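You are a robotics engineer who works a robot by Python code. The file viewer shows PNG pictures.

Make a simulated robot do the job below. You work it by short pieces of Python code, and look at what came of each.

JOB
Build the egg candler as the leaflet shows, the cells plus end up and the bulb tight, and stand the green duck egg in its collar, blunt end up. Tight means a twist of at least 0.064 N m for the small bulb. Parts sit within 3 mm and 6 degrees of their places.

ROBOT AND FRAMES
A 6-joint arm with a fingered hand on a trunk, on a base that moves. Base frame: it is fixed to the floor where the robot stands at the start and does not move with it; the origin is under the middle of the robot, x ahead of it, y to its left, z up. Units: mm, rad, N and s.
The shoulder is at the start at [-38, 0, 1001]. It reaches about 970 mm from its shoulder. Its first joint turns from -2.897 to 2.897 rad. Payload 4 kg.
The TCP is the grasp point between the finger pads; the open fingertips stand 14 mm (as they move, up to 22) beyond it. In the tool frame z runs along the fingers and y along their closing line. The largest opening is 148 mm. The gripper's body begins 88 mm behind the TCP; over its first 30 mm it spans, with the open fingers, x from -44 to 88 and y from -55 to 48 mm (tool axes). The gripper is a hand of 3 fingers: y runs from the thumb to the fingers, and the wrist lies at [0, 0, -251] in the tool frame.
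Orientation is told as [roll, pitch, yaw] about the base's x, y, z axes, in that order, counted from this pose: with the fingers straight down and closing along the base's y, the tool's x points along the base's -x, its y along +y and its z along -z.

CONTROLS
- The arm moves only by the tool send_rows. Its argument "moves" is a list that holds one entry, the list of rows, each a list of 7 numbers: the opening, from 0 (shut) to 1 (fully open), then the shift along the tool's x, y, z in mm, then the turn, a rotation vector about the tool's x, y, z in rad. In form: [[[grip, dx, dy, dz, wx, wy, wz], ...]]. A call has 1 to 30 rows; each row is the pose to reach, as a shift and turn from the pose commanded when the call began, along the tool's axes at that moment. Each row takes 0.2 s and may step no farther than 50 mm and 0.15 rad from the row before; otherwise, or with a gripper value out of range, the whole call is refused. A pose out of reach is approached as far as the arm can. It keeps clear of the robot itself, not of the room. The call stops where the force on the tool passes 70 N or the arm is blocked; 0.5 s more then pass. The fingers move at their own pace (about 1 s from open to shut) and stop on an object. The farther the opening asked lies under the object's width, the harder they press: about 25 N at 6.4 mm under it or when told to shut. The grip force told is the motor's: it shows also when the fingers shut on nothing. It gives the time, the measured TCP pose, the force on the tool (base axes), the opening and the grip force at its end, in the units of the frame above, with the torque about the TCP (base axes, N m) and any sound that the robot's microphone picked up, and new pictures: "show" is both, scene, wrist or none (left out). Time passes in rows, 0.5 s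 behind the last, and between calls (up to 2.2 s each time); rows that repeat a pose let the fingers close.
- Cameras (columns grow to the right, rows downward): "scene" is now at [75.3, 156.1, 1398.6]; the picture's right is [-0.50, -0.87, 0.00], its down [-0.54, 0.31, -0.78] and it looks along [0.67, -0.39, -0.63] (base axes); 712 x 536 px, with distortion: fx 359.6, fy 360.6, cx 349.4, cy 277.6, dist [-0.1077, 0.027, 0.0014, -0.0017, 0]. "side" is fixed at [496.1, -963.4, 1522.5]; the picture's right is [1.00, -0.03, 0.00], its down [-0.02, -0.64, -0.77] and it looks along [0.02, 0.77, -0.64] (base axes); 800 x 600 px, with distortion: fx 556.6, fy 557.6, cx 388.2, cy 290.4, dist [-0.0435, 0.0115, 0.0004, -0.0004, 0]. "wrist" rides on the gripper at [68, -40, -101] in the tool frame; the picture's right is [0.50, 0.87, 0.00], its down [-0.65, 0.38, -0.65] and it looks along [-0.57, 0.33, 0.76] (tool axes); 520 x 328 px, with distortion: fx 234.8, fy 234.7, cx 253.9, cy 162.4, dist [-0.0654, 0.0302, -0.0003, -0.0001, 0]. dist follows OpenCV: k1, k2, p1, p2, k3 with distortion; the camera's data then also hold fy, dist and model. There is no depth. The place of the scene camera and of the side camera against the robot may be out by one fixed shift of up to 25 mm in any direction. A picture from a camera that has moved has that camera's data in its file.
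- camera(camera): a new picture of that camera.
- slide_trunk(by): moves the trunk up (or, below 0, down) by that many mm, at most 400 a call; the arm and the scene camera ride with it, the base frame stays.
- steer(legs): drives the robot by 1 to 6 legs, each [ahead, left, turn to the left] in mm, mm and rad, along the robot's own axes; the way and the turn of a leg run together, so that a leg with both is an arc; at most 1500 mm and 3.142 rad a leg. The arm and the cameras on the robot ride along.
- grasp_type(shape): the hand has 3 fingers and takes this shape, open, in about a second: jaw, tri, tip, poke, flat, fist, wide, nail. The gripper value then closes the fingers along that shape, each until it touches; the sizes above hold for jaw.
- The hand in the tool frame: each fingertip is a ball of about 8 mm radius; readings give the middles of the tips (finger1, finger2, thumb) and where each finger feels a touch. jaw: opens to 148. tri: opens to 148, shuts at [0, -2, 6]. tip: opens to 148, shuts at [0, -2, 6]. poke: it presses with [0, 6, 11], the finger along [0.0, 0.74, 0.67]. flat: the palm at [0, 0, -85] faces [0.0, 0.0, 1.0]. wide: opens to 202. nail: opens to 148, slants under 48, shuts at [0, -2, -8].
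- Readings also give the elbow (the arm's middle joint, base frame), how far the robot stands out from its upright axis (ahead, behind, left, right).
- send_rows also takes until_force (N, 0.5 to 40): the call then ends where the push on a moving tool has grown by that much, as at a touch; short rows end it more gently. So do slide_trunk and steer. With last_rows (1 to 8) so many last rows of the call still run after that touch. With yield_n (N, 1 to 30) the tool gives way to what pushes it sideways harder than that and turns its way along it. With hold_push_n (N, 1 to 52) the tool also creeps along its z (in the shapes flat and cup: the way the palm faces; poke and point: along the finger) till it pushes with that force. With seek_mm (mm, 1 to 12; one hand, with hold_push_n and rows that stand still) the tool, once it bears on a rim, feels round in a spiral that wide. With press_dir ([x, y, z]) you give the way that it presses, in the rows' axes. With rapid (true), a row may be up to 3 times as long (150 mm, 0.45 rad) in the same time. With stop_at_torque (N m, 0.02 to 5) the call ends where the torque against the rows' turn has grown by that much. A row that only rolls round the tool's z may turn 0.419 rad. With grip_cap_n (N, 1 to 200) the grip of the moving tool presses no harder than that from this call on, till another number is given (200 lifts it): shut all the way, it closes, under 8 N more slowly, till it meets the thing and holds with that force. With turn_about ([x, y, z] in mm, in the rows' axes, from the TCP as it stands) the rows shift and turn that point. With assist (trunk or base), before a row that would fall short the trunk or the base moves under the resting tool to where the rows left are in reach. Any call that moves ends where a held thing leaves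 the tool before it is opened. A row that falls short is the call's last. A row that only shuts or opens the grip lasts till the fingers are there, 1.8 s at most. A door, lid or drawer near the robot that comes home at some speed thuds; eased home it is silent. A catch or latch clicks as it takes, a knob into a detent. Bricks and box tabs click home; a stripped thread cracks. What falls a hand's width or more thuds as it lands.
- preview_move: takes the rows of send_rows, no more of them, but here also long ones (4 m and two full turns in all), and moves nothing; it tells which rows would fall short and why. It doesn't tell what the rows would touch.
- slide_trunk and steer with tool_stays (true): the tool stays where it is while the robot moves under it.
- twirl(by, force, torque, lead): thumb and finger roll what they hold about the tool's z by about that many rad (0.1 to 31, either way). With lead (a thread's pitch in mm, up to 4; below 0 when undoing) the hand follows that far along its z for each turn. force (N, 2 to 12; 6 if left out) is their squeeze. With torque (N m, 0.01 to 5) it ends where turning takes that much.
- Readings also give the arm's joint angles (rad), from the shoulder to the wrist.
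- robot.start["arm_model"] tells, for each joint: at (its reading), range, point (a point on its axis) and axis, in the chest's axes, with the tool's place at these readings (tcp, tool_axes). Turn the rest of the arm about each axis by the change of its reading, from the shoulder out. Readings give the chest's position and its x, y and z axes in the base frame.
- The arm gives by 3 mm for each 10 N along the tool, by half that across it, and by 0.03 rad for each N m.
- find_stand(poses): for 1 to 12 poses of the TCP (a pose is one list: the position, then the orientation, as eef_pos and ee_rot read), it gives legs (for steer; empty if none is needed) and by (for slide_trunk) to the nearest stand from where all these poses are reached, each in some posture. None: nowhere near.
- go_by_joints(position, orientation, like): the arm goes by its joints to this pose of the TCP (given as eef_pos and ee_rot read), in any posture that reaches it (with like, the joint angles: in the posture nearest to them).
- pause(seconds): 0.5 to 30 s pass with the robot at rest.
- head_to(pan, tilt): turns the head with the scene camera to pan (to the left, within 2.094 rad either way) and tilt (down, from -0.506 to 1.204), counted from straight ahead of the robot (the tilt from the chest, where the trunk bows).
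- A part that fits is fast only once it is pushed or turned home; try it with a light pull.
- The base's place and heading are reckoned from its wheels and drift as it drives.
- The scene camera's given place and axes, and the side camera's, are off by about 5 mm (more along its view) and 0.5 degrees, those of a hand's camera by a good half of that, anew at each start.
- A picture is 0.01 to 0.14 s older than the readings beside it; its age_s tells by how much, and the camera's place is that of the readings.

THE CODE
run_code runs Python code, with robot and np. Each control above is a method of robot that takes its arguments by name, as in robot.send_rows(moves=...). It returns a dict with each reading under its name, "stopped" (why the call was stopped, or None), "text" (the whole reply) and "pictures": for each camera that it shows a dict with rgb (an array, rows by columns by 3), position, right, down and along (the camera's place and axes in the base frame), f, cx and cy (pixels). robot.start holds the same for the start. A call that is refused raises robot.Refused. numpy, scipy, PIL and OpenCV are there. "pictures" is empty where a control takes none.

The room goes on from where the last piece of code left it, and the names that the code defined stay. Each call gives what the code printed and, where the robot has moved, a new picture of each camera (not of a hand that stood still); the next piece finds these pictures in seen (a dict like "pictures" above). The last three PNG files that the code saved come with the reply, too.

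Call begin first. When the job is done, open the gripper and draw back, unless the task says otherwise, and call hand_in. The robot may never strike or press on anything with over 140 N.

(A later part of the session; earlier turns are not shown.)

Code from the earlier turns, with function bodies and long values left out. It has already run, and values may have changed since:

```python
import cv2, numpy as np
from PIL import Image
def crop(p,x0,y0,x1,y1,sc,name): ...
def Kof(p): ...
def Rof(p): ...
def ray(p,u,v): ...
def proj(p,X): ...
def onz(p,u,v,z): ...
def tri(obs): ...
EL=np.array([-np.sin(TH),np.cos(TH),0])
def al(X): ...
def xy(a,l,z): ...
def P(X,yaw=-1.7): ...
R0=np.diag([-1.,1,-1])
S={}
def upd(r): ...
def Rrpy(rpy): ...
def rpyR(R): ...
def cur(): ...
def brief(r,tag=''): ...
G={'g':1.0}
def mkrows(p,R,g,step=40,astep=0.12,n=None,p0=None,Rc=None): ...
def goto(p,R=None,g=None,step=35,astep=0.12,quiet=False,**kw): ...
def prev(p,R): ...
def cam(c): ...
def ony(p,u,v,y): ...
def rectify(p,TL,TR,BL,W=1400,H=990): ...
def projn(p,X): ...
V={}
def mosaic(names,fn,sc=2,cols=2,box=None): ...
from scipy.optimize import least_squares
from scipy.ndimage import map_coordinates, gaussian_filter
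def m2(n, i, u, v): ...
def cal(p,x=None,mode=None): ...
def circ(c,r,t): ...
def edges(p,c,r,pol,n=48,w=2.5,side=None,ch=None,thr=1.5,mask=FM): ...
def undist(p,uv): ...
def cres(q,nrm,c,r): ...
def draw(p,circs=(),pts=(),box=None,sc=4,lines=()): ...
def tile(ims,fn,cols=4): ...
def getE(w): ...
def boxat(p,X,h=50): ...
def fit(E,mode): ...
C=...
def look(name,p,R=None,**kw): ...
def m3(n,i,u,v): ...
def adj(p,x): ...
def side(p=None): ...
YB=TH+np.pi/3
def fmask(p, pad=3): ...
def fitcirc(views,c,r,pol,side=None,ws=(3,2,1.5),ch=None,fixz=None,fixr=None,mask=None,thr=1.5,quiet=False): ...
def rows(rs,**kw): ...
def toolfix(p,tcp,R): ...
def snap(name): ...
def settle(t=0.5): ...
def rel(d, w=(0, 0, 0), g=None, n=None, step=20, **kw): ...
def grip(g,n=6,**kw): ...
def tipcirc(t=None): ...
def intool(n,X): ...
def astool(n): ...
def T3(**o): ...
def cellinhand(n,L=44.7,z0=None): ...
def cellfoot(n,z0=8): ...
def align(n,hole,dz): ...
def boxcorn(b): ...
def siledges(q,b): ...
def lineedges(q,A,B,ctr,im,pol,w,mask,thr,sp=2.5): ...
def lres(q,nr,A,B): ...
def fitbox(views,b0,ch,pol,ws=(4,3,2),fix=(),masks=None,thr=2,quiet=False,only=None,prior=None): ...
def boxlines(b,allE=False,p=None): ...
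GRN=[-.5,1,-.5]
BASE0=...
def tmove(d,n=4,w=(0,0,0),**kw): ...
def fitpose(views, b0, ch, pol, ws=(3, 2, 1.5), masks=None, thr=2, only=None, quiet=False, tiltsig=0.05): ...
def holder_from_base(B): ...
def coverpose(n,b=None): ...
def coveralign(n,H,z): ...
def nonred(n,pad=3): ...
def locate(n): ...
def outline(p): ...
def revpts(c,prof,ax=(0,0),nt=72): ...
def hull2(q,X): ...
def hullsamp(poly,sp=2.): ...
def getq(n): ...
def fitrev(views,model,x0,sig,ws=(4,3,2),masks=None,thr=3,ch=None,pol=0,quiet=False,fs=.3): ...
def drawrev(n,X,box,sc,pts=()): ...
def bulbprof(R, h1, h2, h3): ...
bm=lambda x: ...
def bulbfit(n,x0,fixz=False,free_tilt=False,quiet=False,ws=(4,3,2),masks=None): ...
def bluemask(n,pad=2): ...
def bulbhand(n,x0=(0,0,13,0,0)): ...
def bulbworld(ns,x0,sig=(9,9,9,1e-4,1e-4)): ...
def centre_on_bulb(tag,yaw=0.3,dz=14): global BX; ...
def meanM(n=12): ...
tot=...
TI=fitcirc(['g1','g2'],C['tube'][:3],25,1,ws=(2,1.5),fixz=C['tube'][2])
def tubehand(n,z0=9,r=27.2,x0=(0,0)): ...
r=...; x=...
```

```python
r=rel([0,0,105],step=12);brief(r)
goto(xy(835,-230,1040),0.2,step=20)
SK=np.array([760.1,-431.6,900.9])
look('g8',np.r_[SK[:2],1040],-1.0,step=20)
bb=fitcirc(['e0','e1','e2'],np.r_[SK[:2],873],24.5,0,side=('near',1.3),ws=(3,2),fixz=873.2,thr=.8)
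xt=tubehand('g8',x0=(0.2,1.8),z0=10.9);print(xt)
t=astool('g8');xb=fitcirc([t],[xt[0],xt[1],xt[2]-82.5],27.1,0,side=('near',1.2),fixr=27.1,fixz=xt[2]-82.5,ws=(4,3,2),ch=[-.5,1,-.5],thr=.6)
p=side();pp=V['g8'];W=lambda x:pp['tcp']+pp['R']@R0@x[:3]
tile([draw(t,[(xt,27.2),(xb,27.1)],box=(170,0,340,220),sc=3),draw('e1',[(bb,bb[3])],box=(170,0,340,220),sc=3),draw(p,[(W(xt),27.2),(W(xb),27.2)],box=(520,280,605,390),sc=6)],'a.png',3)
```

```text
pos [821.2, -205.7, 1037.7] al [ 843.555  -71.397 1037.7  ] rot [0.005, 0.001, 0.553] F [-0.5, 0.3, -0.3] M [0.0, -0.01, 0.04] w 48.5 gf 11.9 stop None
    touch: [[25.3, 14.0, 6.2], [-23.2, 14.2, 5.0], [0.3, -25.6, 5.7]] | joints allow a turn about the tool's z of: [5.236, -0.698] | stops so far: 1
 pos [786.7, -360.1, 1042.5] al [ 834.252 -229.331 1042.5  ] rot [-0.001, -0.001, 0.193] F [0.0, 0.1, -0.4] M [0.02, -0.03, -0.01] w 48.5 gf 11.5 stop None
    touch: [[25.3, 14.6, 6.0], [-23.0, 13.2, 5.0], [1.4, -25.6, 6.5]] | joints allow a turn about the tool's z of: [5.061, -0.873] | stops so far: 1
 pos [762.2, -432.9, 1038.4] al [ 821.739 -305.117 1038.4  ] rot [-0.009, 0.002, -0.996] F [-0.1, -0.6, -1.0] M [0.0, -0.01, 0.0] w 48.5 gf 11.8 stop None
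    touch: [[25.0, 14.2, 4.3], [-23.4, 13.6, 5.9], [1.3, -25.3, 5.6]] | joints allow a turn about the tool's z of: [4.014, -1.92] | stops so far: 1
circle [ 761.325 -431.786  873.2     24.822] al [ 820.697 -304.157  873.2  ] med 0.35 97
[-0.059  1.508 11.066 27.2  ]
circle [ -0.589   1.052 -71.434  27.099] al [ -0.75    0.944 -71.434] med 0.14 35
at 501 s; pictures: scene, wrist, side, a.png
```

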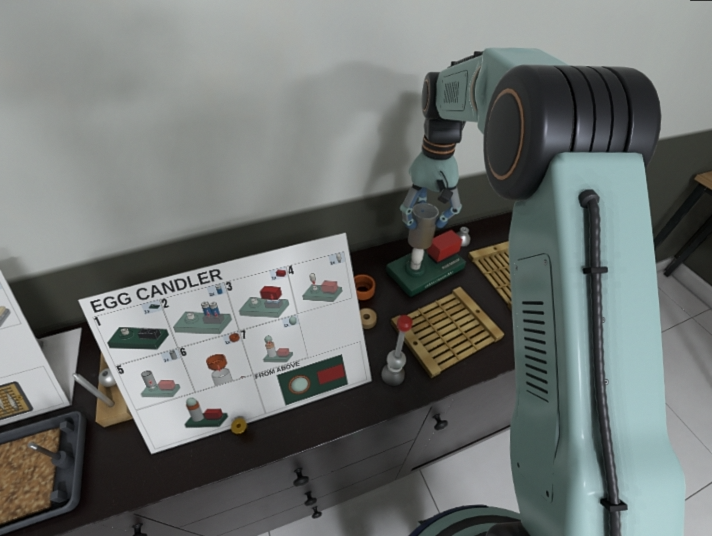

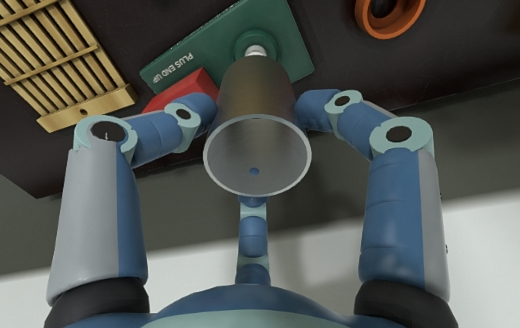

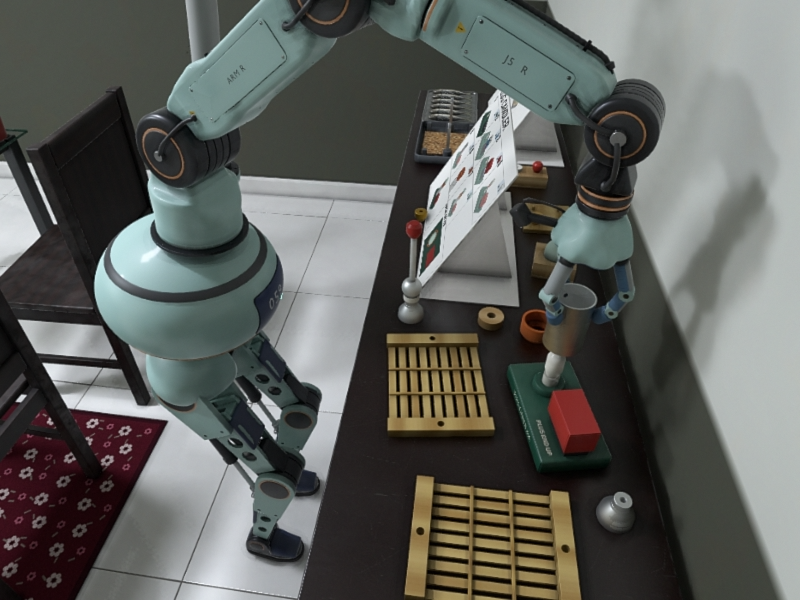

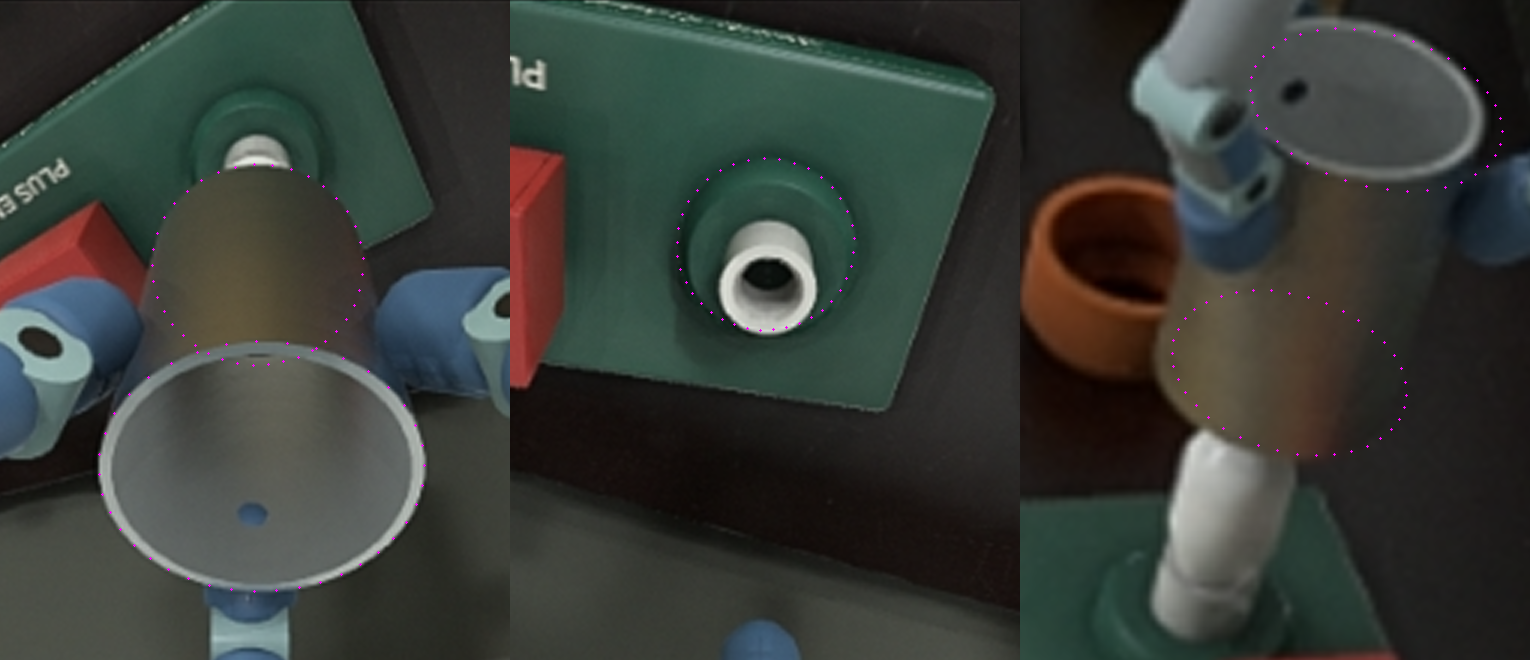

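```python
def nongreen(n,pad=2):
    im=gaussian_filter(V[n]['rgb'].astype(float),(.7,.7,0));m=((im[...,0]-im[...,1])>14)|((im[...,2]-im[...,1])>12)|(im.sum(2)>430)
    m=cv2.dilate(m.astype(np.uint8),np.ones((2*pad+1,2*pad+1),np.uint8));return m
BNOW=np.r_[762.0,-471.2,0.05,BASE0[3:]]
def sock_by_base(n,extra=None):
    m=nongreen(n)
    if extra is not None: m=m|extra
    B=fitbox([n],BNOW,GRN,-1,thr=1.5,fix=(3,4,5,6),ws=(3,2),masks=[m],quiet=True,prior=np.array([20,20,.1,1,1,1,1]))
    return B[:2]+39.6*np.array([-np.sin(B[2]),np.cos(B[2])]),B
def hullmask(n,X,pad=3):
    m=np.zeros((328,520),np.uint8);cv2.fillConvexPoly(m,np.round(hull2(getq(n),X)[0]).astype(np.int32),1);return cv2.dilate(m,np.ones((2*pad+1,2*pad+1),np.uint8))
def tubepose(n):
    xt=tubehand(n,x0=(0,1.5),z0=11);t=astool(n)
    xb=fitcirc([t],[-0.6,1.05,xt[2]-82.5],27.1,1,side=('near',1.2),fixr=27.1,fixz=xt[2]-82.5,ws=(2,1.5),ch=[-.5,1,-.5],thr=.6,quiet=True)
    pp=V[n];W=lambda x:pp['tcp']+pp['R']@R0@x[:3];print('in hand',xt,xb);return W(xb),W(xt)
def tubealign(n,z):
    f,t=tubepose(n);th=np.linspace(0,6.28,40);s,B=sock_by_base(n,hullmask(n,np.vstack([circ(f,27.2,th),circ(t,27.2,th)])))
    ax=(t-f)/np.linalg.norm(t-f);w=np.cross(ax,[0,0,1]);d=np.r_[s-f[:2],z-f[2]];print('foot',f,'socket',s,'yaw',B[2],'err',d,'tilt',w*57.3)
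    return d,w,f,B
d,w,f,B=tubealign('g8',925);r=rel(d+np.cross(w,V['g8']['tcp']-f),w,step=8,until_force=3);brief(r);settle();snap('g9')
d,w,f,B=tubealign('g9',889)
if np.hypot(*d[:2])<3:
    r=rel(d,step=6,until_force=3);brief(r);settle();snap('g10');d,w,f,B=tubealign('g10',887)
    s=B[:2]+39.6*np.array([-np.sin(B[2]),np.cos(B[2])]);p=side()
    tile([draw('g10',[(np.r_[s,873.2],24.5),(f,27.1)],lines=boxlines(B,p='g10'),box=(170,0,350,150),sc=5),draw(p,box=(510,320,600,410),sc=750/90)][:1],'a.png',1)
    Image.fromarray(draw(p,box=(510,320,600,410),sc=7)).save('b.png')
```

```text
in hand [-0.05   1.51  11.058 27.2  ] [ -0.588   1.071 -71.442  27.099]
foot [ 762.097 -431.965  967.464] socket [ 760.348 -430.934] yaw 0.05055680980358142 err [ -1.748   1.032 -42.464] tilt [-0.042 -0.938  0.   ]
 pos [757.2, -432.1, 995.2] al [ 816.675 -305.129  995.2  ] rot [0.007, -0.008, -0.995] F [0.7, -1.0, -0.6] M [-0.01, -0.01, 0.03] w 48.6 gf 11.4 stop None
    touch: [[24.7, 14.6, 4.4], [-22.7, 13.4, 5.5], [0.8, -24.4, 6.2]] | joints allow a turn about the tool's z of: [4.014, -1.92] | stops so far: 1
in hand [-0.326  1.353 11.314 27.2  ] [ -0.734   1.187 -71.186  27.099]
foot [ 758.927 -430.286  925.091] socket [ 759.167 -431.442] yaw 0.0502955301312119 err [  0.241  -1.156 -36.091] tilt [-0.009  0.335  0.   ]
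 pos [758.4, -431.8, 960.2] al [ 817.812 -304.64   960.2  ] rot [0.007, -0.008, -0.995] F [-0.4, 0.2, -0.7] M [-0.01, 0.0, -0.03] w 48.7 gf 12.1 stop None
    touch: [[24.1, 14.3, 4.9], [-23.8, 14.3, 5.3], [1.7, -26.3, 5.9]] | joints allow a turn about the tool's z of: [4.014, -1.92] | stops so far: 1
in hand [ 0.17   1.062 11.116 27.2  ] [ -0.615   1.457 -71.384  27.1  ]
foot [ 760.303 -430.286  889.056] socket [ 759.825 -430.432] yaw 0.05080197123378909 err [-0.478 -0.146 -2.056] tilt [-0.344  0.581  0.   ]
at 506 s; pictures: scene, wrist, side, a.png, b.png
```

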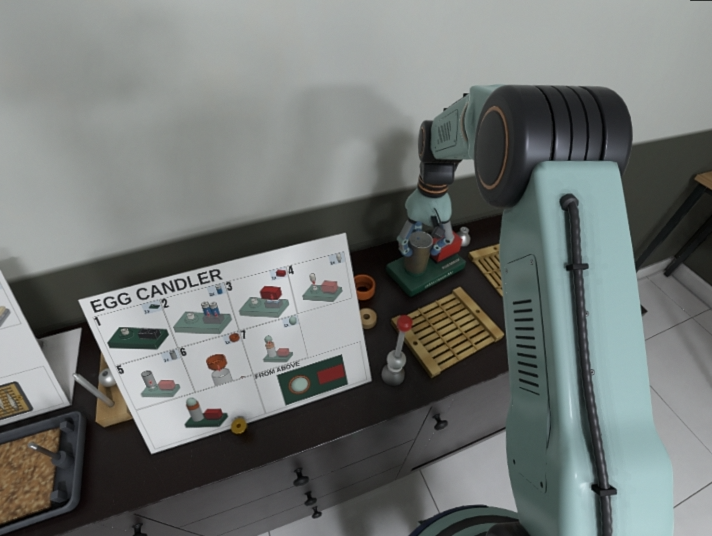

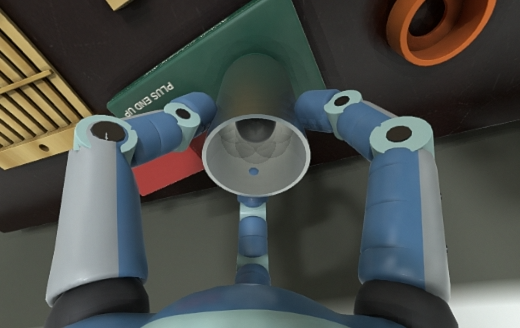

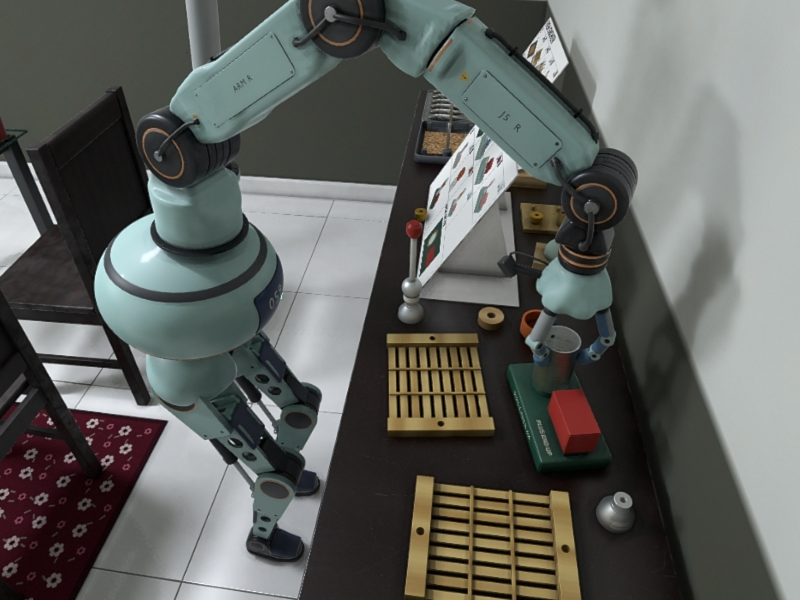

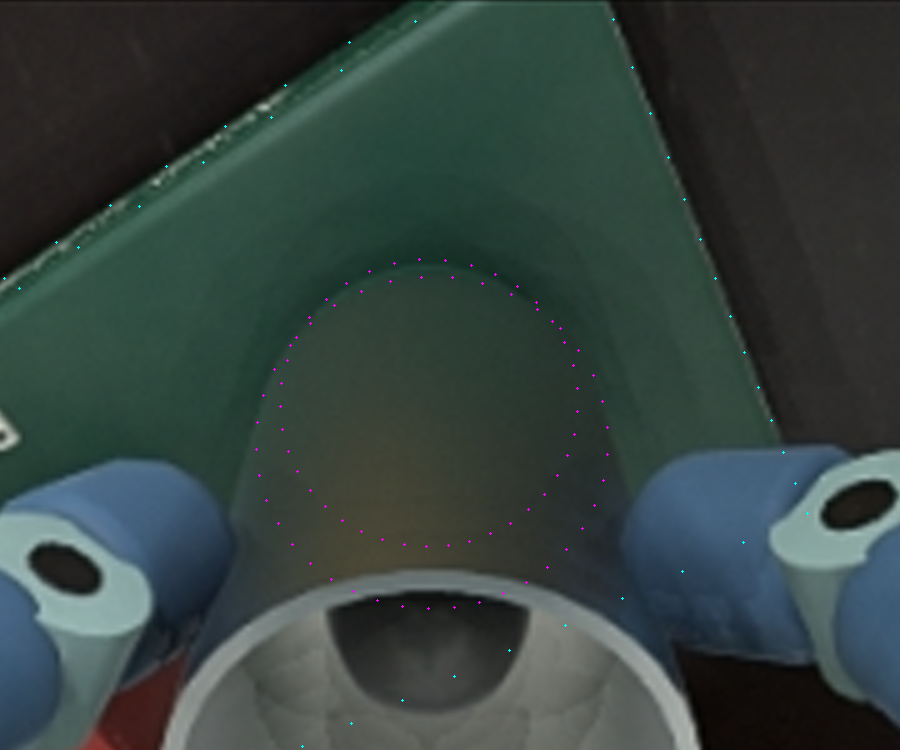

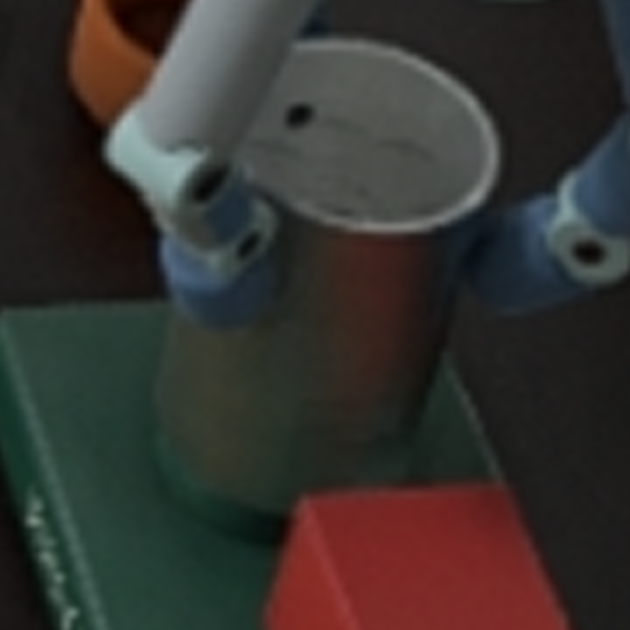

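```python
r=rel([-0.4,-0.3,-2],n=2,until_force=4);brief(r)
r=rel([0,0,-18],step=1.2,until_force=4);brief(r);r=settle();brief(r);snap('g11')
xt=tubehand('g11',x0=(0,1.5),z0=11);pp=V['g11'];print(xt,pp['tcp']+pp['R']@R0@xt[:3])
```

```text
pos [758.3, -432.5, 958.8] al [ 817.825 -305.347  958.8  ] rot [0.007, -0.01, -0.995] F [0.5, 0.0, -0.8] M [0.01, 0.0, 0.0] w 48.7 gf 12.1 stop None
    touch: [[25.0, 13.6, 5.0], [-24.1, 12.7, 6.1], [0.3, -26.1, 5.6]] | joints allow a turn about the tool's z of: [4.014, -1.92] | stops so far: 1
 pos [758.6, -432.9, 946.6] al [ 818.186 -305.694  946.6  ] rot [0.007, -0.008, -0.995] F [0.0, 0.9, 1.0] M [0.0, -0.01, -0.02] w 49.0 gf 11.5 stop stopped in row 12: the force on the tool changed by as much as was asked; the commanded pose now lies on the row's line, as far along as the tool got
    touch: [[24.8, 14.3, 4.9], [-23.0, 14.1, 4.6], [0.9, -24.7, 6.4]] | joints allow a turn about the tool's z of: [4.014, -1.92] | stops so far: 1 | stopped in row 12: the force on the tool changed by as much as was asked; the commanded pose now lies on the row's line, as far along as the tool got
 pos [758.6, -432.8, 946.6] al [ 818.17  -305.595  946.6  ] rot [0.007, -0.008, -0.995] F [0.6, 0.5, 0.9] M [0.01, 0.05, -0.05] w 49.6 gf 12.0 stop None
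    mean force: [0.18, 0.51, 0.66] | touch: [[25.4, 14.2, 4.9], [-22.9, 12.9, 5.2], [1.4, -26.4, 6.8]] | stops so far: 1
[-0.05   1.494 11.29  27.2  ] [ 759.763 -431.773  957.841]
at 510 s; pictures: scene, wrist, side
```

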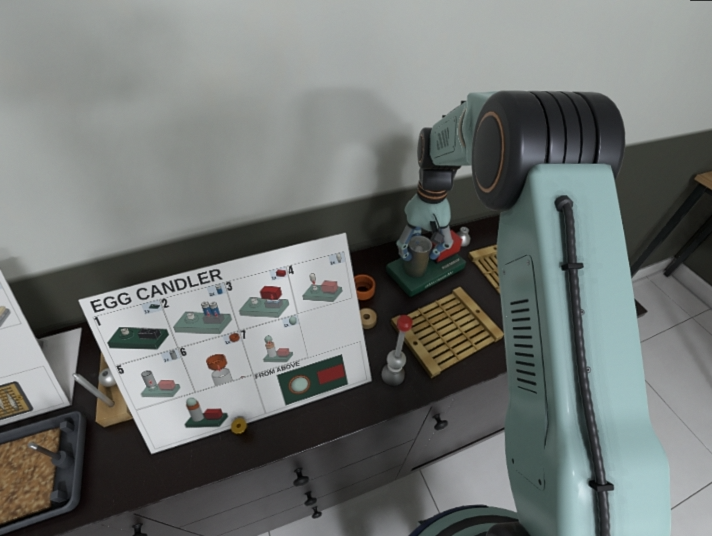

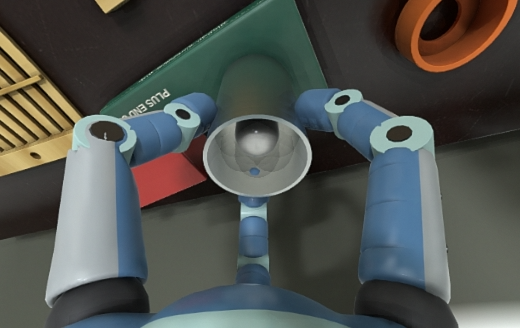

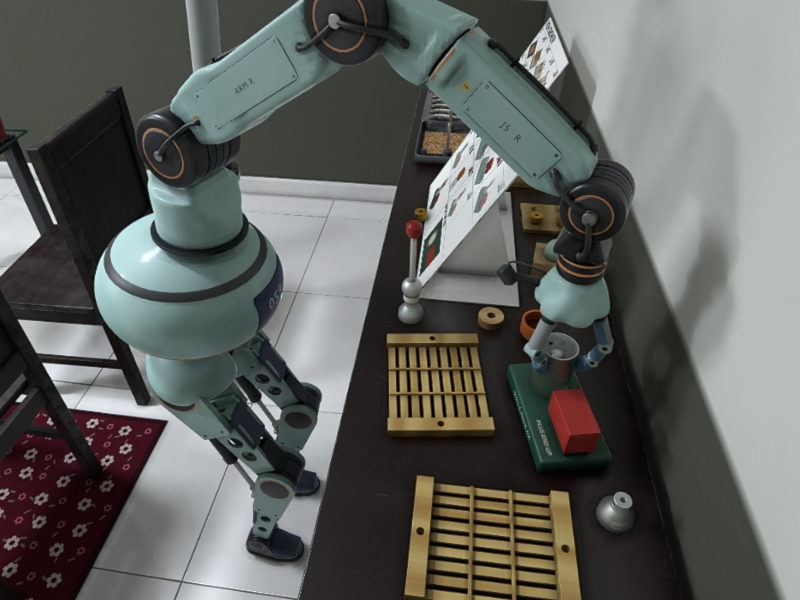

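```python
r=rel([0,0,-4],step=0.6,until_force=7);brief(r)
grip(0.52,n=6)
r=rel([0,0,45],step=10);brief(r)
look('h0',np.r_[SK[:2],1000],-1.5,g=0.8)
look('h1',np.r_[SK[:2],1000],0.4)
TT=fitcirc(['h0','h1'],np.r_[SK[:2],957.5],27.2,-1,side=('far',2.8),ws=(3,2))
print(sock_by_base('h0')[0],sock_by_base('h1')[0])
look('h2',xy(813,-215,975),0.5)
look('h3',xy(813,-166,925),0.5,g=0.6)
look('h4',xy(813,-166,925),-0.2)
CO=fitcirc(['h2','h3','h4'],C['collar'][:3]+[1.5,1.5,0],28.5,-1,side=('far',1.8),ch=[1,0,-1],ws=(4,3,2))
tile([draw('h0',[(TT,TT[3])],box=boxat('h0',TT[:3],70),sc=3.5)]+[draw(n,[(CO,CO[3])],box=boxat(n,CO[:3]-[0,0,10],70),sc=3.5) for n in ['h2','h3','h4']],'a.png',4)
```

```text
pos [758.2, -432.7, 945.2] al [ 817.759 -305.561  945.2  ] rot [0.009, -0.01, -0.995] F [1.1, -0.9, 5.7] M [0.07, 0.05, 0.01] w 50.4 gf 12.3 stop None
    touch: [[24.1, 14.5, 5.3], [-24.5, 13.8, 4.4], [0.6, -25.7, 5.3]] | joints allow a turn about the tool's z of: [4.014, -1.92] | stops so far: 1
 pos [758.3, -432.9, 947.3] al [ 817.889 -305.742  947.3  ] rot [0.007, -0.01, -0.995] F [1.1, 0.6, 0.2] M [0.02, 0.03, 0.04] w 76.9 gf 0.0 stop None
    mean force: [0.13, -0.16, 0.09] | joints allow a turn about the tool's z of: [4.014, -1.92] | stops so far: 1
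   tips [[39.8, 22.9, 4.7], [-40.1, 23.2, 4.6], [0.5, -46.4, 5.4]]
 pos [758.7, -433.9, 988.2] al [ 818.445 -306.665  988.2  ] rot [0.009, -0.01, -0.995] F [-0.4, 0.1, 0.4] M [0.02, -0.04, 0.0] w 76.9 gf 0.2 stop None
    joints allow a turn about the tool's z of: [4.014, -1.92] | stops so far: 1
 pos [759.1, -431.4, 1001.3] al [ 818.439 -304.133 1001.3  ] rot [0.008, 0.002, -1.5] F [0.0, 0.5, -0.1] M [0.03, -0.03, 0.02] w 116.3 gf 0.0 stop None
    joints allow a turn about the tool's z of: [3.491, -2.443] | stops so far: 1
 pos [759.3, -431.0, 998.1] al [ 818.572 -303.706  998.1  ] rot [0.001, 0.005, 0.4] F [0.4, -0.2, -0.8] M [0.01, -0.04, -0.02] w 116.3 gf 0.0 stop None
    joints allow a turn about the tool's z of: [5.411, -0.524] | stops so far: 1
circle [ 758.992 -432.377  960.064   26.808] al [ 818.488 -305.115  960.064] med 0.29 74
[ 760.133 -433.323] [ 758.295 -431.045]
 pos [770.0, -342.3, 976.0] al [ 814.914 -214.438  976.   ] rot [-0.001, 0.007, 0.5] F [-0.2, -0.2, 0.4] M [0.0, -0.01, 0.01] w 116.3 gf 0.0 stop None
    joints allow a turn about the tool's z of: [5.411, -0.524] | stops so far: 1
 pos [775.6, -294.1, 924.4] al [ 812.715 -165.964  924.4  ] rot [-0.004, -0.005, 0.5] F [0.5, -0.4, -0.8] M [-0.05, 0.01, 0.02] w 88.6 gf 0.1 stop None
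    joints allow a turn about the tool's z of: [5.236, -0.524] | stops so far: 1
 pos [776.3, -293.0, 924.3] al [ 813.23  -164.766  924.3  ] rot [0.001, -0.002, -0.201] F [-0.5, 0.0, -0.9] M [0.02, 0.0, 0.03] w 88.9 gf 0.0 stop None
    joints allow a turn about the tool's z of: [4.538, -1.396] | stops so far: 1
circle [ 777.174 -293.912  880.17    28.271] al [ 814.239 -165.526  880.17 ] med 0.15 110
at 527 s; pictures: scene, wrist, side, a.png
```

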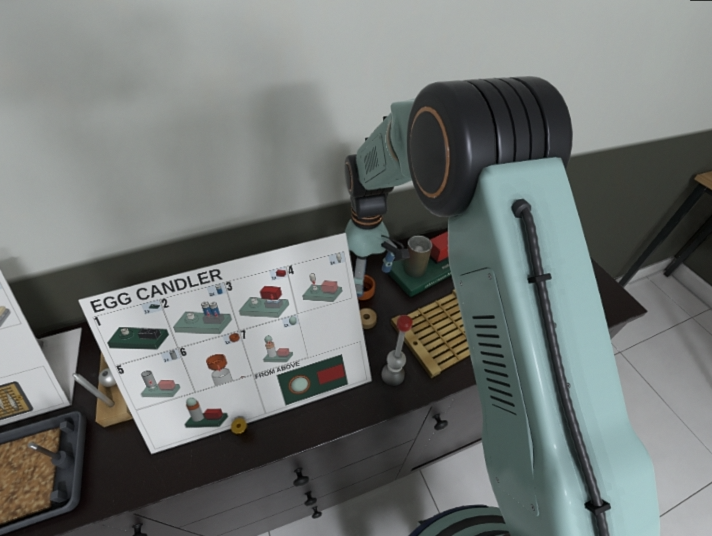

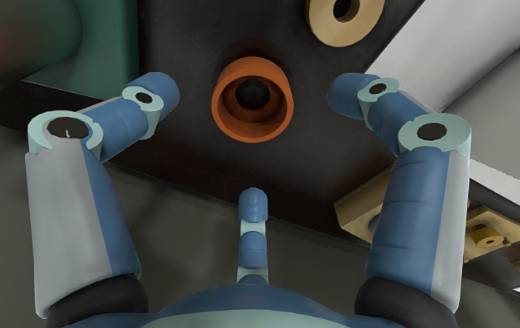

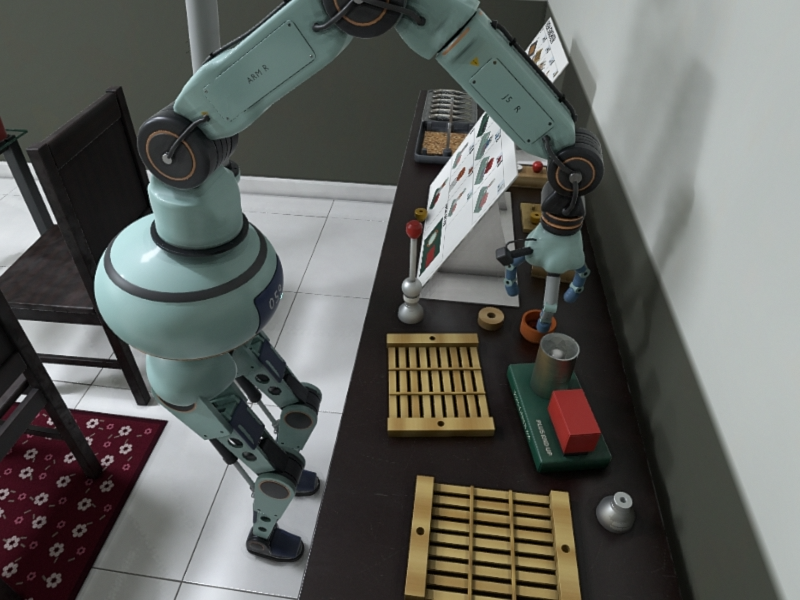

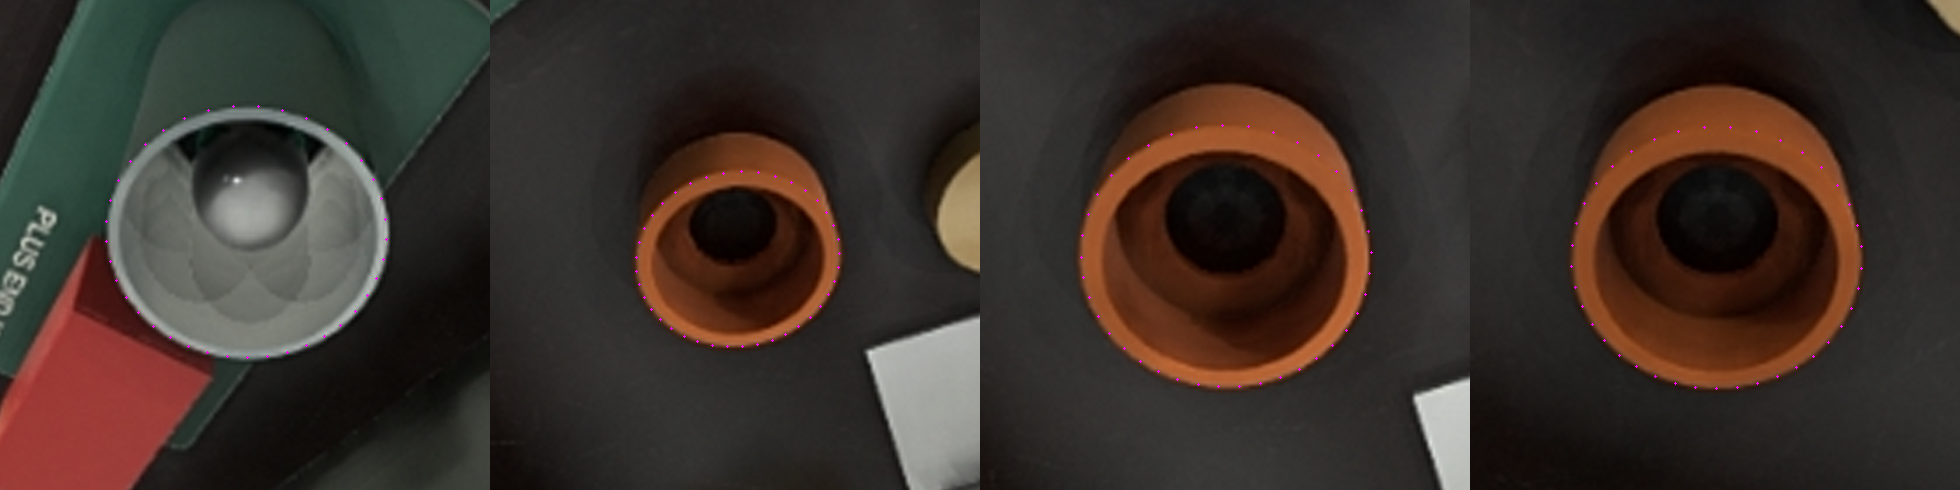

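```python
TT=fitcirc(['h0','h1'],np.r_[SK[:2],957.5],27.2,-1,side=('far',2.8),ws=(3,2),fixr=27.2)
ORG=[1,0,-1]
for n in ['h2','h3','h4']:
    q=cal(n);xt=fitcirc([n],CO[:3],28.3,-1,side=('far',1.8),ch=ORG,fixz=880,quiet=True);e=edges(n,[xt[0],xt[1],857],xt[3],-1,side=('near',1.0),ch=ORG,mask=None,w=3)
    s=least_squares(lambda z:cres(q,undist(q,e),[xt[0],xt[1],z[0]],xt[3]),[857]);print(n,xt,s.x)
def collarhand(n,z0=4,x0=(0,0),H=23):
    t=astool(n);mk=bluemask(n,2);mk[150:,200:310]=0
    xt=fitcirc([t],[x0[0],x0[1],z0],28.3,-1,side=('far',1.9),fixr=28.3,ws=(3,2,1.5),quiet=True,mask=mk,ch=ORG)
    xb=fitcirc([t],[xt[0],xt[1],xt[2]-H],28.3,-1,side=('near',0.9),fixr=28.3,fixz=xt[2]-H,ws=(3,2,1.5),quiet=True,mask=mk,ch=ORG)
    return xt,xb
xt,xb=collarhand('h4',-44,(1,-1));print(xt,xb)
G['g']=0.53
r=tmove([-xt[0],xt[1],20],n=2);r=tmove([0,0,4.5-xt[2]-20],n=4,until_force=3);brief(r);settle();snap('h5');xt,xb=collarhand('h5');print(xt,xb)
if not r['stopped'] and np.hypot(*xt[:2])<1.5:
    grip(0,n=10,grip_cap_n=4);snap('h6');print(collarhand('h6'))
    grip(0,n=8,grip_cap_n=11);snap('h7');print(collarhand('h7'))
    r=rel([0,0,12],step=2);brief(r);r=settle(1.0);brief(r);snap('h8');xt,xb=collarhand('h8');print(xt,xb)
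    tile([draw(astool(n),[(xt,28.3),(xb,28.3)],box=(170,50,340,220),sc=3) for n in ['h5','h7','h8']],'a.png',3)
```

```text
circle [ 759.122 -432.37   959.537   27.184] al [ 818.615 -305.087  959.537] med 0.31 74
h2 [ 777.    -293.876  880.      28.417] [856.403]
h3 [ 777.572 -293.865  880.      28.353] [856.66]
h4 [ 777.238 -293.907  880.      28.185] [856.489]
[  1.767  -0.497 -44.462  28.3  ] [  1.624  -0.5   -67.462  28.3  ]
 pos [777.7, -294.4, 876.2] al [ 814.836 -165.923  876.2  ] rot [0.001, -0.002, -0.2] F [0.7, 0.3, 0.4] M [0.02, 0.01, 0.02] w 78.0 gf 0.0 stop None
    joints allow a turn about the tool's z of: [4.538, -1.396] | stops so far: 1
[ 0.373  0.229  4.086 28.3  ] [  0.137   0.142 -18.914  28.3  ]
 pos [777.6, -294.4, 876.3] al [ 814.738 -165.939  876.3  ] rot [0.001, -0.002, -0.2] F [-0.2, 0.1, 0.6] M [-0.03, -0.02, 0.02] w 51.2 gf 4.2 stop None
    mean force: [0.01, 0.05, -0.05] | touch: [[24.4, 13.6, 5.4], [-24.5, 15.0, 6.0], [-0.1, -26.2, 5.5]] | joints allow a turn about the tool's z of: [4.538, -1.396] | stops so far: 1
   tips [[29.6, 17.1, 6.7], [-30.1, 17.4, 6.7], [-0.1, -32.4, 5.6]]
(array([ 0.482,  1.018,  4.149, 28.3  ]), array([  0.123,   0.861, -18.851,  28.3  ]))
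 pos [777.7, -294.4, 876.3] al [ 814.836 -165.923  876.3  ] rot [0.001, -0.002, -0.2] F [0.0, 0.1, -0.6] M [0.01, 0.01, -0.03] w 50.4 gf 10.9 stop None
    mean force: [-0.15, -0.09, -0.03] | touch: [[25.5, 14.6, 5.9], [-25.4, 15.3, 5.5], [-1.2, -26.3, 6.0]] | joints allow a turn about the tool's z of: [4.538, -1.396] | stops so far: 1
   tips [[28.8, 17.2, 5.9], [-30.1, 17.4, 6.7], [-0.1, -32.4, 5.6]]
(array([ 0.62 ,  0.963,  4.531, 28.3  ]), array([  0.338,   0.856, -18.469,  28.3  ]))
 pos [777.2, -294.8, 888.0] al [ 814.407 -166.398  888.   ] rot [0.001, -0.004, -0.2] F [0.1, 0.1, -0.6] M [0.02, 0.0, 0.01] w 50.4 gf 10.9 stop None
    touch: [[25.2, 13.5, 5.4], [-25.5, 15.7, 6.2], [-0.5, -27.2, 6.4]] | joints allow a turn about the tool's z of: [4.538, -1.396] | stops so far: 1
 pos [777.1, -294.7, 887.8] al [ 814.292 -166.315  887.8  ] rot [0.001, -0.002, -0.2] F [-0.8, -0.2, 0.0] M [-0.01, 0.0, 0.03] w 50.4 gf 11.3 stop None
    mean force: [-0.13, 0.06, -0.26] | touch: [[24.9, 13.3, 6.3], [-25.2, 15.2, 6.7], [-1.7, -25.3, 5.4]] | stops so far: 1
[ 0.617  0.966  4.554 28.3  ] [  0.371   0.85  -18.446  28.3  ]
at 537 s; pictures: scene, wrist, side, a.png
```

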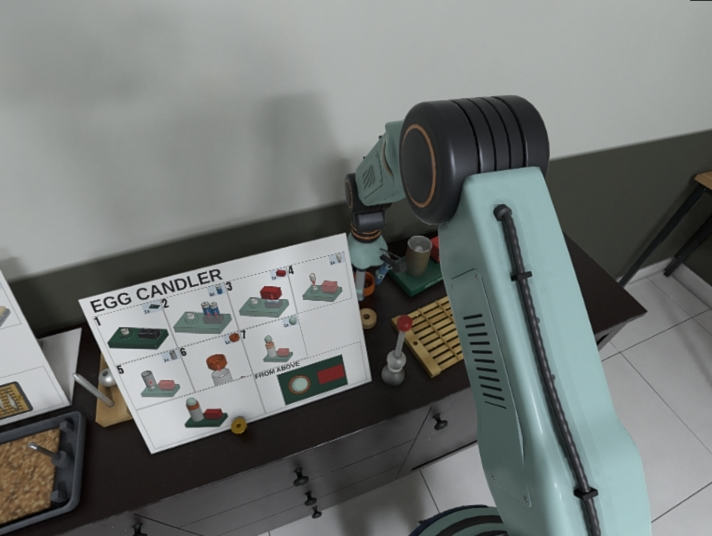

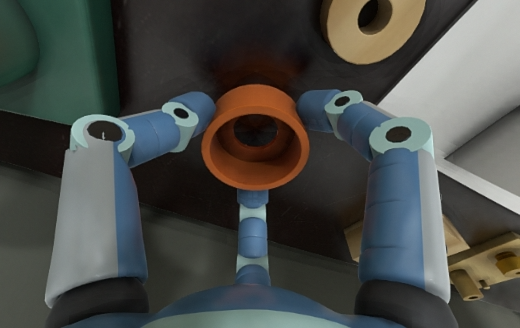

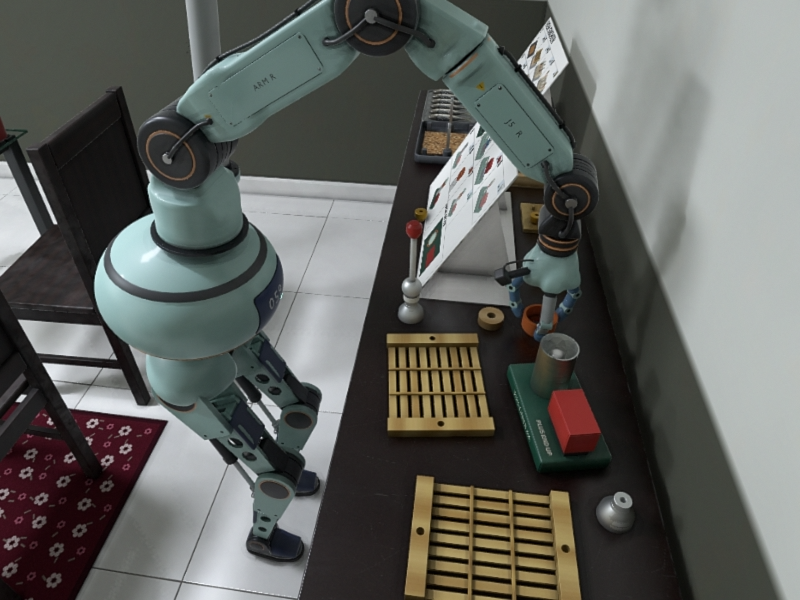

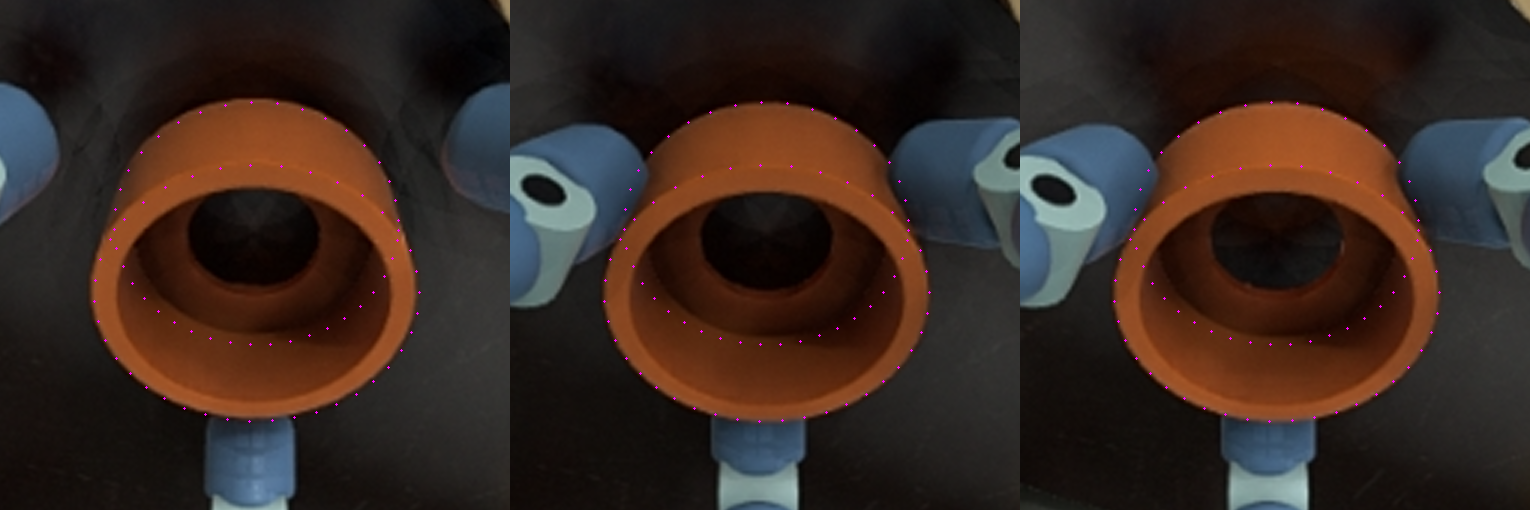

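```python
r=rel(np.r_[-10*EL[:2],130],step=14);brief(r)
look('h9',np.r_[759.4,-432,1030],-1.0,step=20)
for n in ['h0','h1']:
    x=fitcirc([n],TT[:3],27.2,-1,side=('far',2.8),ws=(3,2),fixr=27.22,quiet=True);xi=fitcirc([n],x[:3],24.9,1,ws=(1.5,1.5),fixr=24.92,quiet=True);print(n,x,xi)
for n in ['g0','g1','g2']:
    x=fitcirc([n],C['tube'][:3],27.2,-1,side=('far',2.8),ws=(3,2),fixr=27.22,quiet=True);print(n,x)
p=side();tile([draw('h9',[(TT,27.2)],box=(170,20,340,200),sc=4),draw(p,box=(515,290,600,410),sc=6)[:720,:510]][:1],'a.png',1);Image.fromarray(draw(p,box=(515,270,610,410),sc=6)).save('b.png')
```

```text
pos [774.7, -304.6, 1017.0] al [ 813.51  -176.472 1017.   ] rot [0.001, -0.004, -0.2] F [0.2, 0.4, 0.1] M [0.01, 0.01, 0.01] w 50.1 gf 10.6 stop None
    touch: [[24.7, 13.2, 5.4], [-23.8, 15.3, 6.3], [-0.6, -26.8, 5.9]] | joints allow a turn about the tool's z of: [4.538, -1.222] | stops so far: 1
 pos [760.4, -431.0, 1030.8] al [ 819.658 -303.53  1030.8  ] rot [-0.008, -0.001, -0.994] F [0.1, 0.0, 0.0] M [-0.02, 0.02, 0.02] w 50.1 gf 11.1 stop None
    touch: [[24.5, 14.3, 6.2], [-23.4, 13.8, 5.9], [-1.5, -26.8, 6.4]] | joints allow a turn about the tool's z of: [4.014, -1.92] | stops so far: 1
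h0 [ 760.041 -433.319  958.066   27.22 ] [ 759.757 -432.933  958.705   24.92 ]
h1 [ 759.269 -431.464  957.87    27.22 ] [ 759.054 -431.732  958.368   24.92 ]
g0 [ 820.452 -208.089  932.952   27.22 ]
g1 [ 820.867 -206.553  931.581   27.22 ]
g2 [ 820.918 -206.618  931.397   27.22 ]
at 542 s; pictures: scene, wrist, side, a.png, b.png
```

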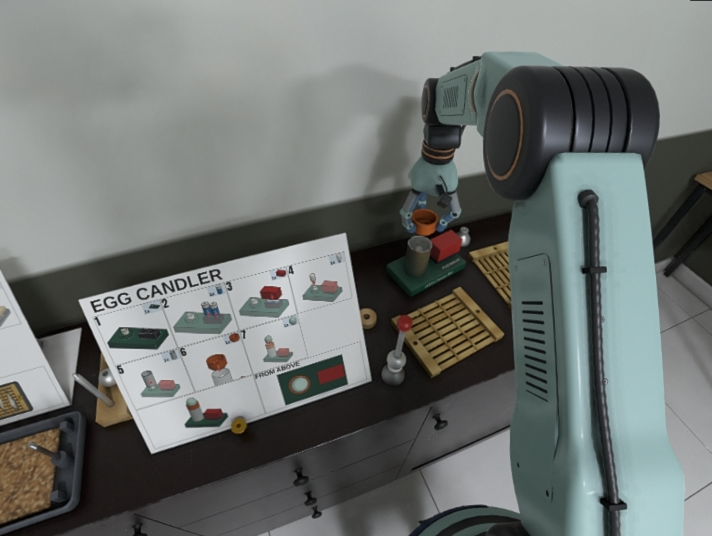

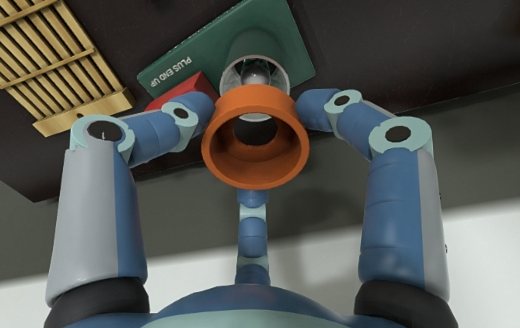

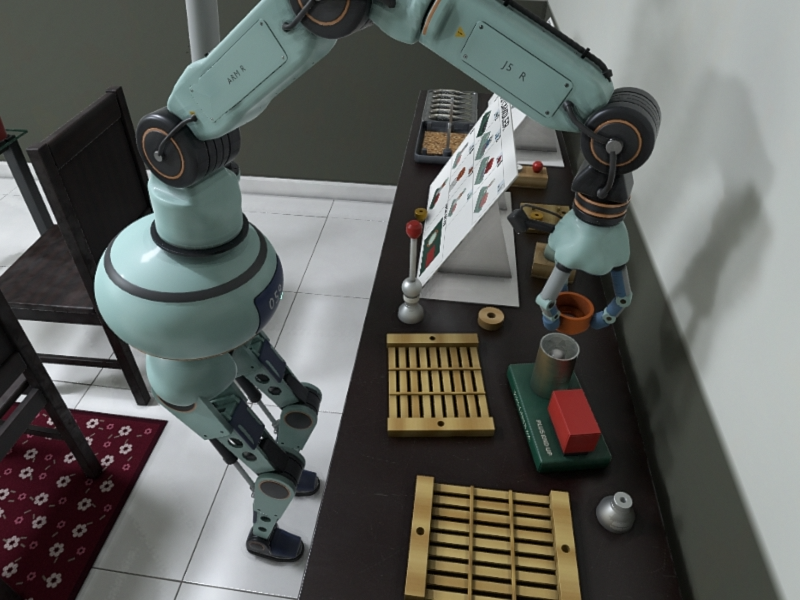

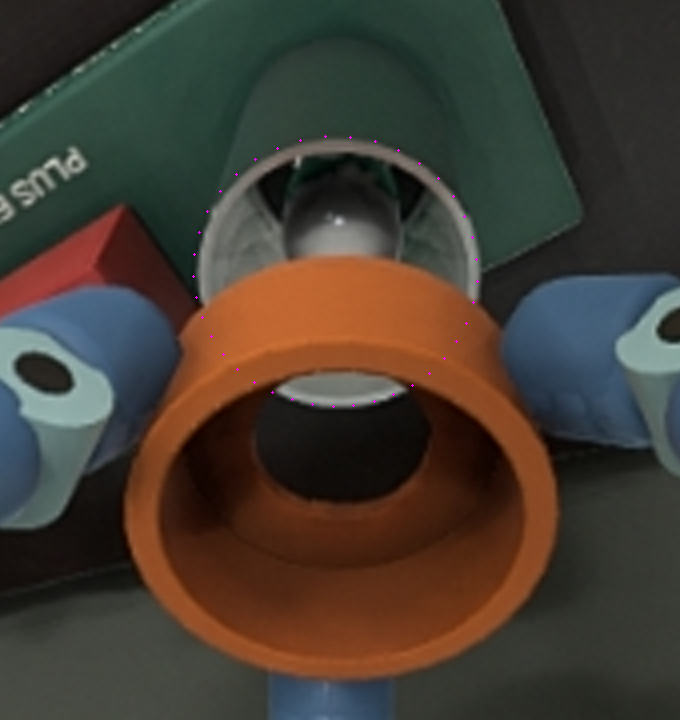

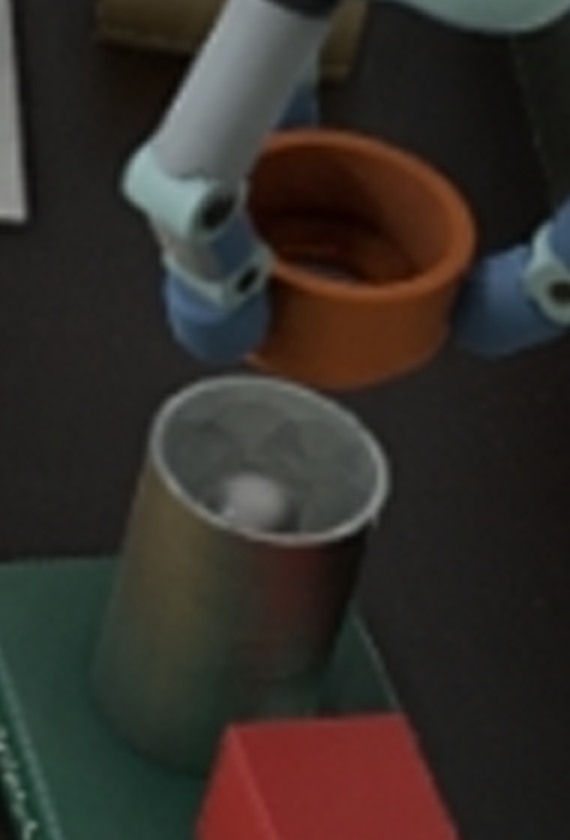

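```python
def orangemask(n,pad=2):
    im=V[n]['rgb'].astype(int);m=((im[...,0]-im[...,2])>35);return cv2.dilate(m.astype(np.uint8),np.ones((2*pad+1,2*pad+1),np.uint8))
def collaralign(n,z,x0):
    xt,xb=collarhand(n,4.5,(0.6,1.0),H=23.5);pp=V[n];W=lambda x:pp['tcp']+pp['R']@R0@x[:3]
    m=orangemask(n)|bluemask(n)
    a=fitcirc([n],np.r_[x0[:2],958],27.22,-1,side=('near',1.7),fixz=958,fixr=27.22,ws=(3,2,1.5),mask=m,quiet=True)
    f=W(np.r_[xt[:2],xt[2]-30.7]);up=pp['R']@R0@[0,0,1];w=np.cross(up,[0,0,1])
    d=np.r_[a[:2]-f[:2],z-f[2]];print('hand',xt,xb,'foot',f,'tube',a,'err',d,'tilt',w*57.3);return d,w,f,a
d,w,f,a=collaralign('h9',975,TT);r=rel(d+np.cross(w,V['h9']['tcp']-f),w,step=8);brief(r);settle();snap('h10')
d,w,f,a=collaralign('h10',964,a)
if np.hypot(*d[:2])<3:
    r=rel(d,step=4,until_force=3);brief(r);settle();snap('h11');d,w,f,a=collaralign('h11',961,a)
    tile([draw(n,[(a,27.2)],box=(190,40,320,130),sc=6) for n in ['h10','h11']],'a.png',2)
```

```text
hand [ 0.318  0.718  4.493 28.3  ] [  0.411   0.803 -19.007  28.3  ] foot [ 760.872 -431.963 1003.98 ] tube [ 760.305 -432.202  958.      27.22 ] err [ -0.567  -0.238 -28.98 ] tilt [ 0.236 -0.257  0.   ]
 pos [760.8, -432.1, 1002.4] al [ 820.229 -304.552 1002.4  ] rot [0.0, 0.005, -0.995] F [-0.5, -0.1, -1.0] M [0.0, 0.0, -0.03] w 50.1 gf 11.4 stop None
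    touch: [[24.9, 14.2, 5.9], [-24.4, 14.5, 6.4], [-1.5, -26.7, 6.8]] | joints allow a turn about the tool's z of: [4.014, -1.92] | stops so far: 1
hand [ 0.293  0.71   4.539 28.3  ] [  0.343   0.756 -18.961  28.3  ] foot [ 761.404 -431.689  975.929] tube [ 760.795 -432.041  958.      27.22 ] err [ -0.609  -0.352 -11.929] tilt [-0.24  -0.156  0.   ]
 pos [759.4, -432.6, 991.1] al [ 818.927 -305.27   991.1  ] rot [0.0, 0.005, -0.995] F [0.9, -0.7, -0.7] M [0.01, -0.01, 0.01] w 50.1 gf 10.9 stop None
    touch: [[24.9, 13.4, 5.9], [-25.1, 14.0, 5.6], [-0.8, -27.4, 6.1]] | joints allow a turn about the tool's z of: [4.014, -1.92] | stops so far: 1
hand [ 0.32   0.726  4.677 28.3  ] [  0.483   0.855 -18.823  28.3  ] foot [ 759.987 -432.324  964.275] tube [ 762.159 -433.481  958.      27.22 ] err [ 2.172 -1.157 -3.275] tilt [-0.24  -0.156  0.   ]
at 545 s; pictures: scene, wrist, side, a.png
```

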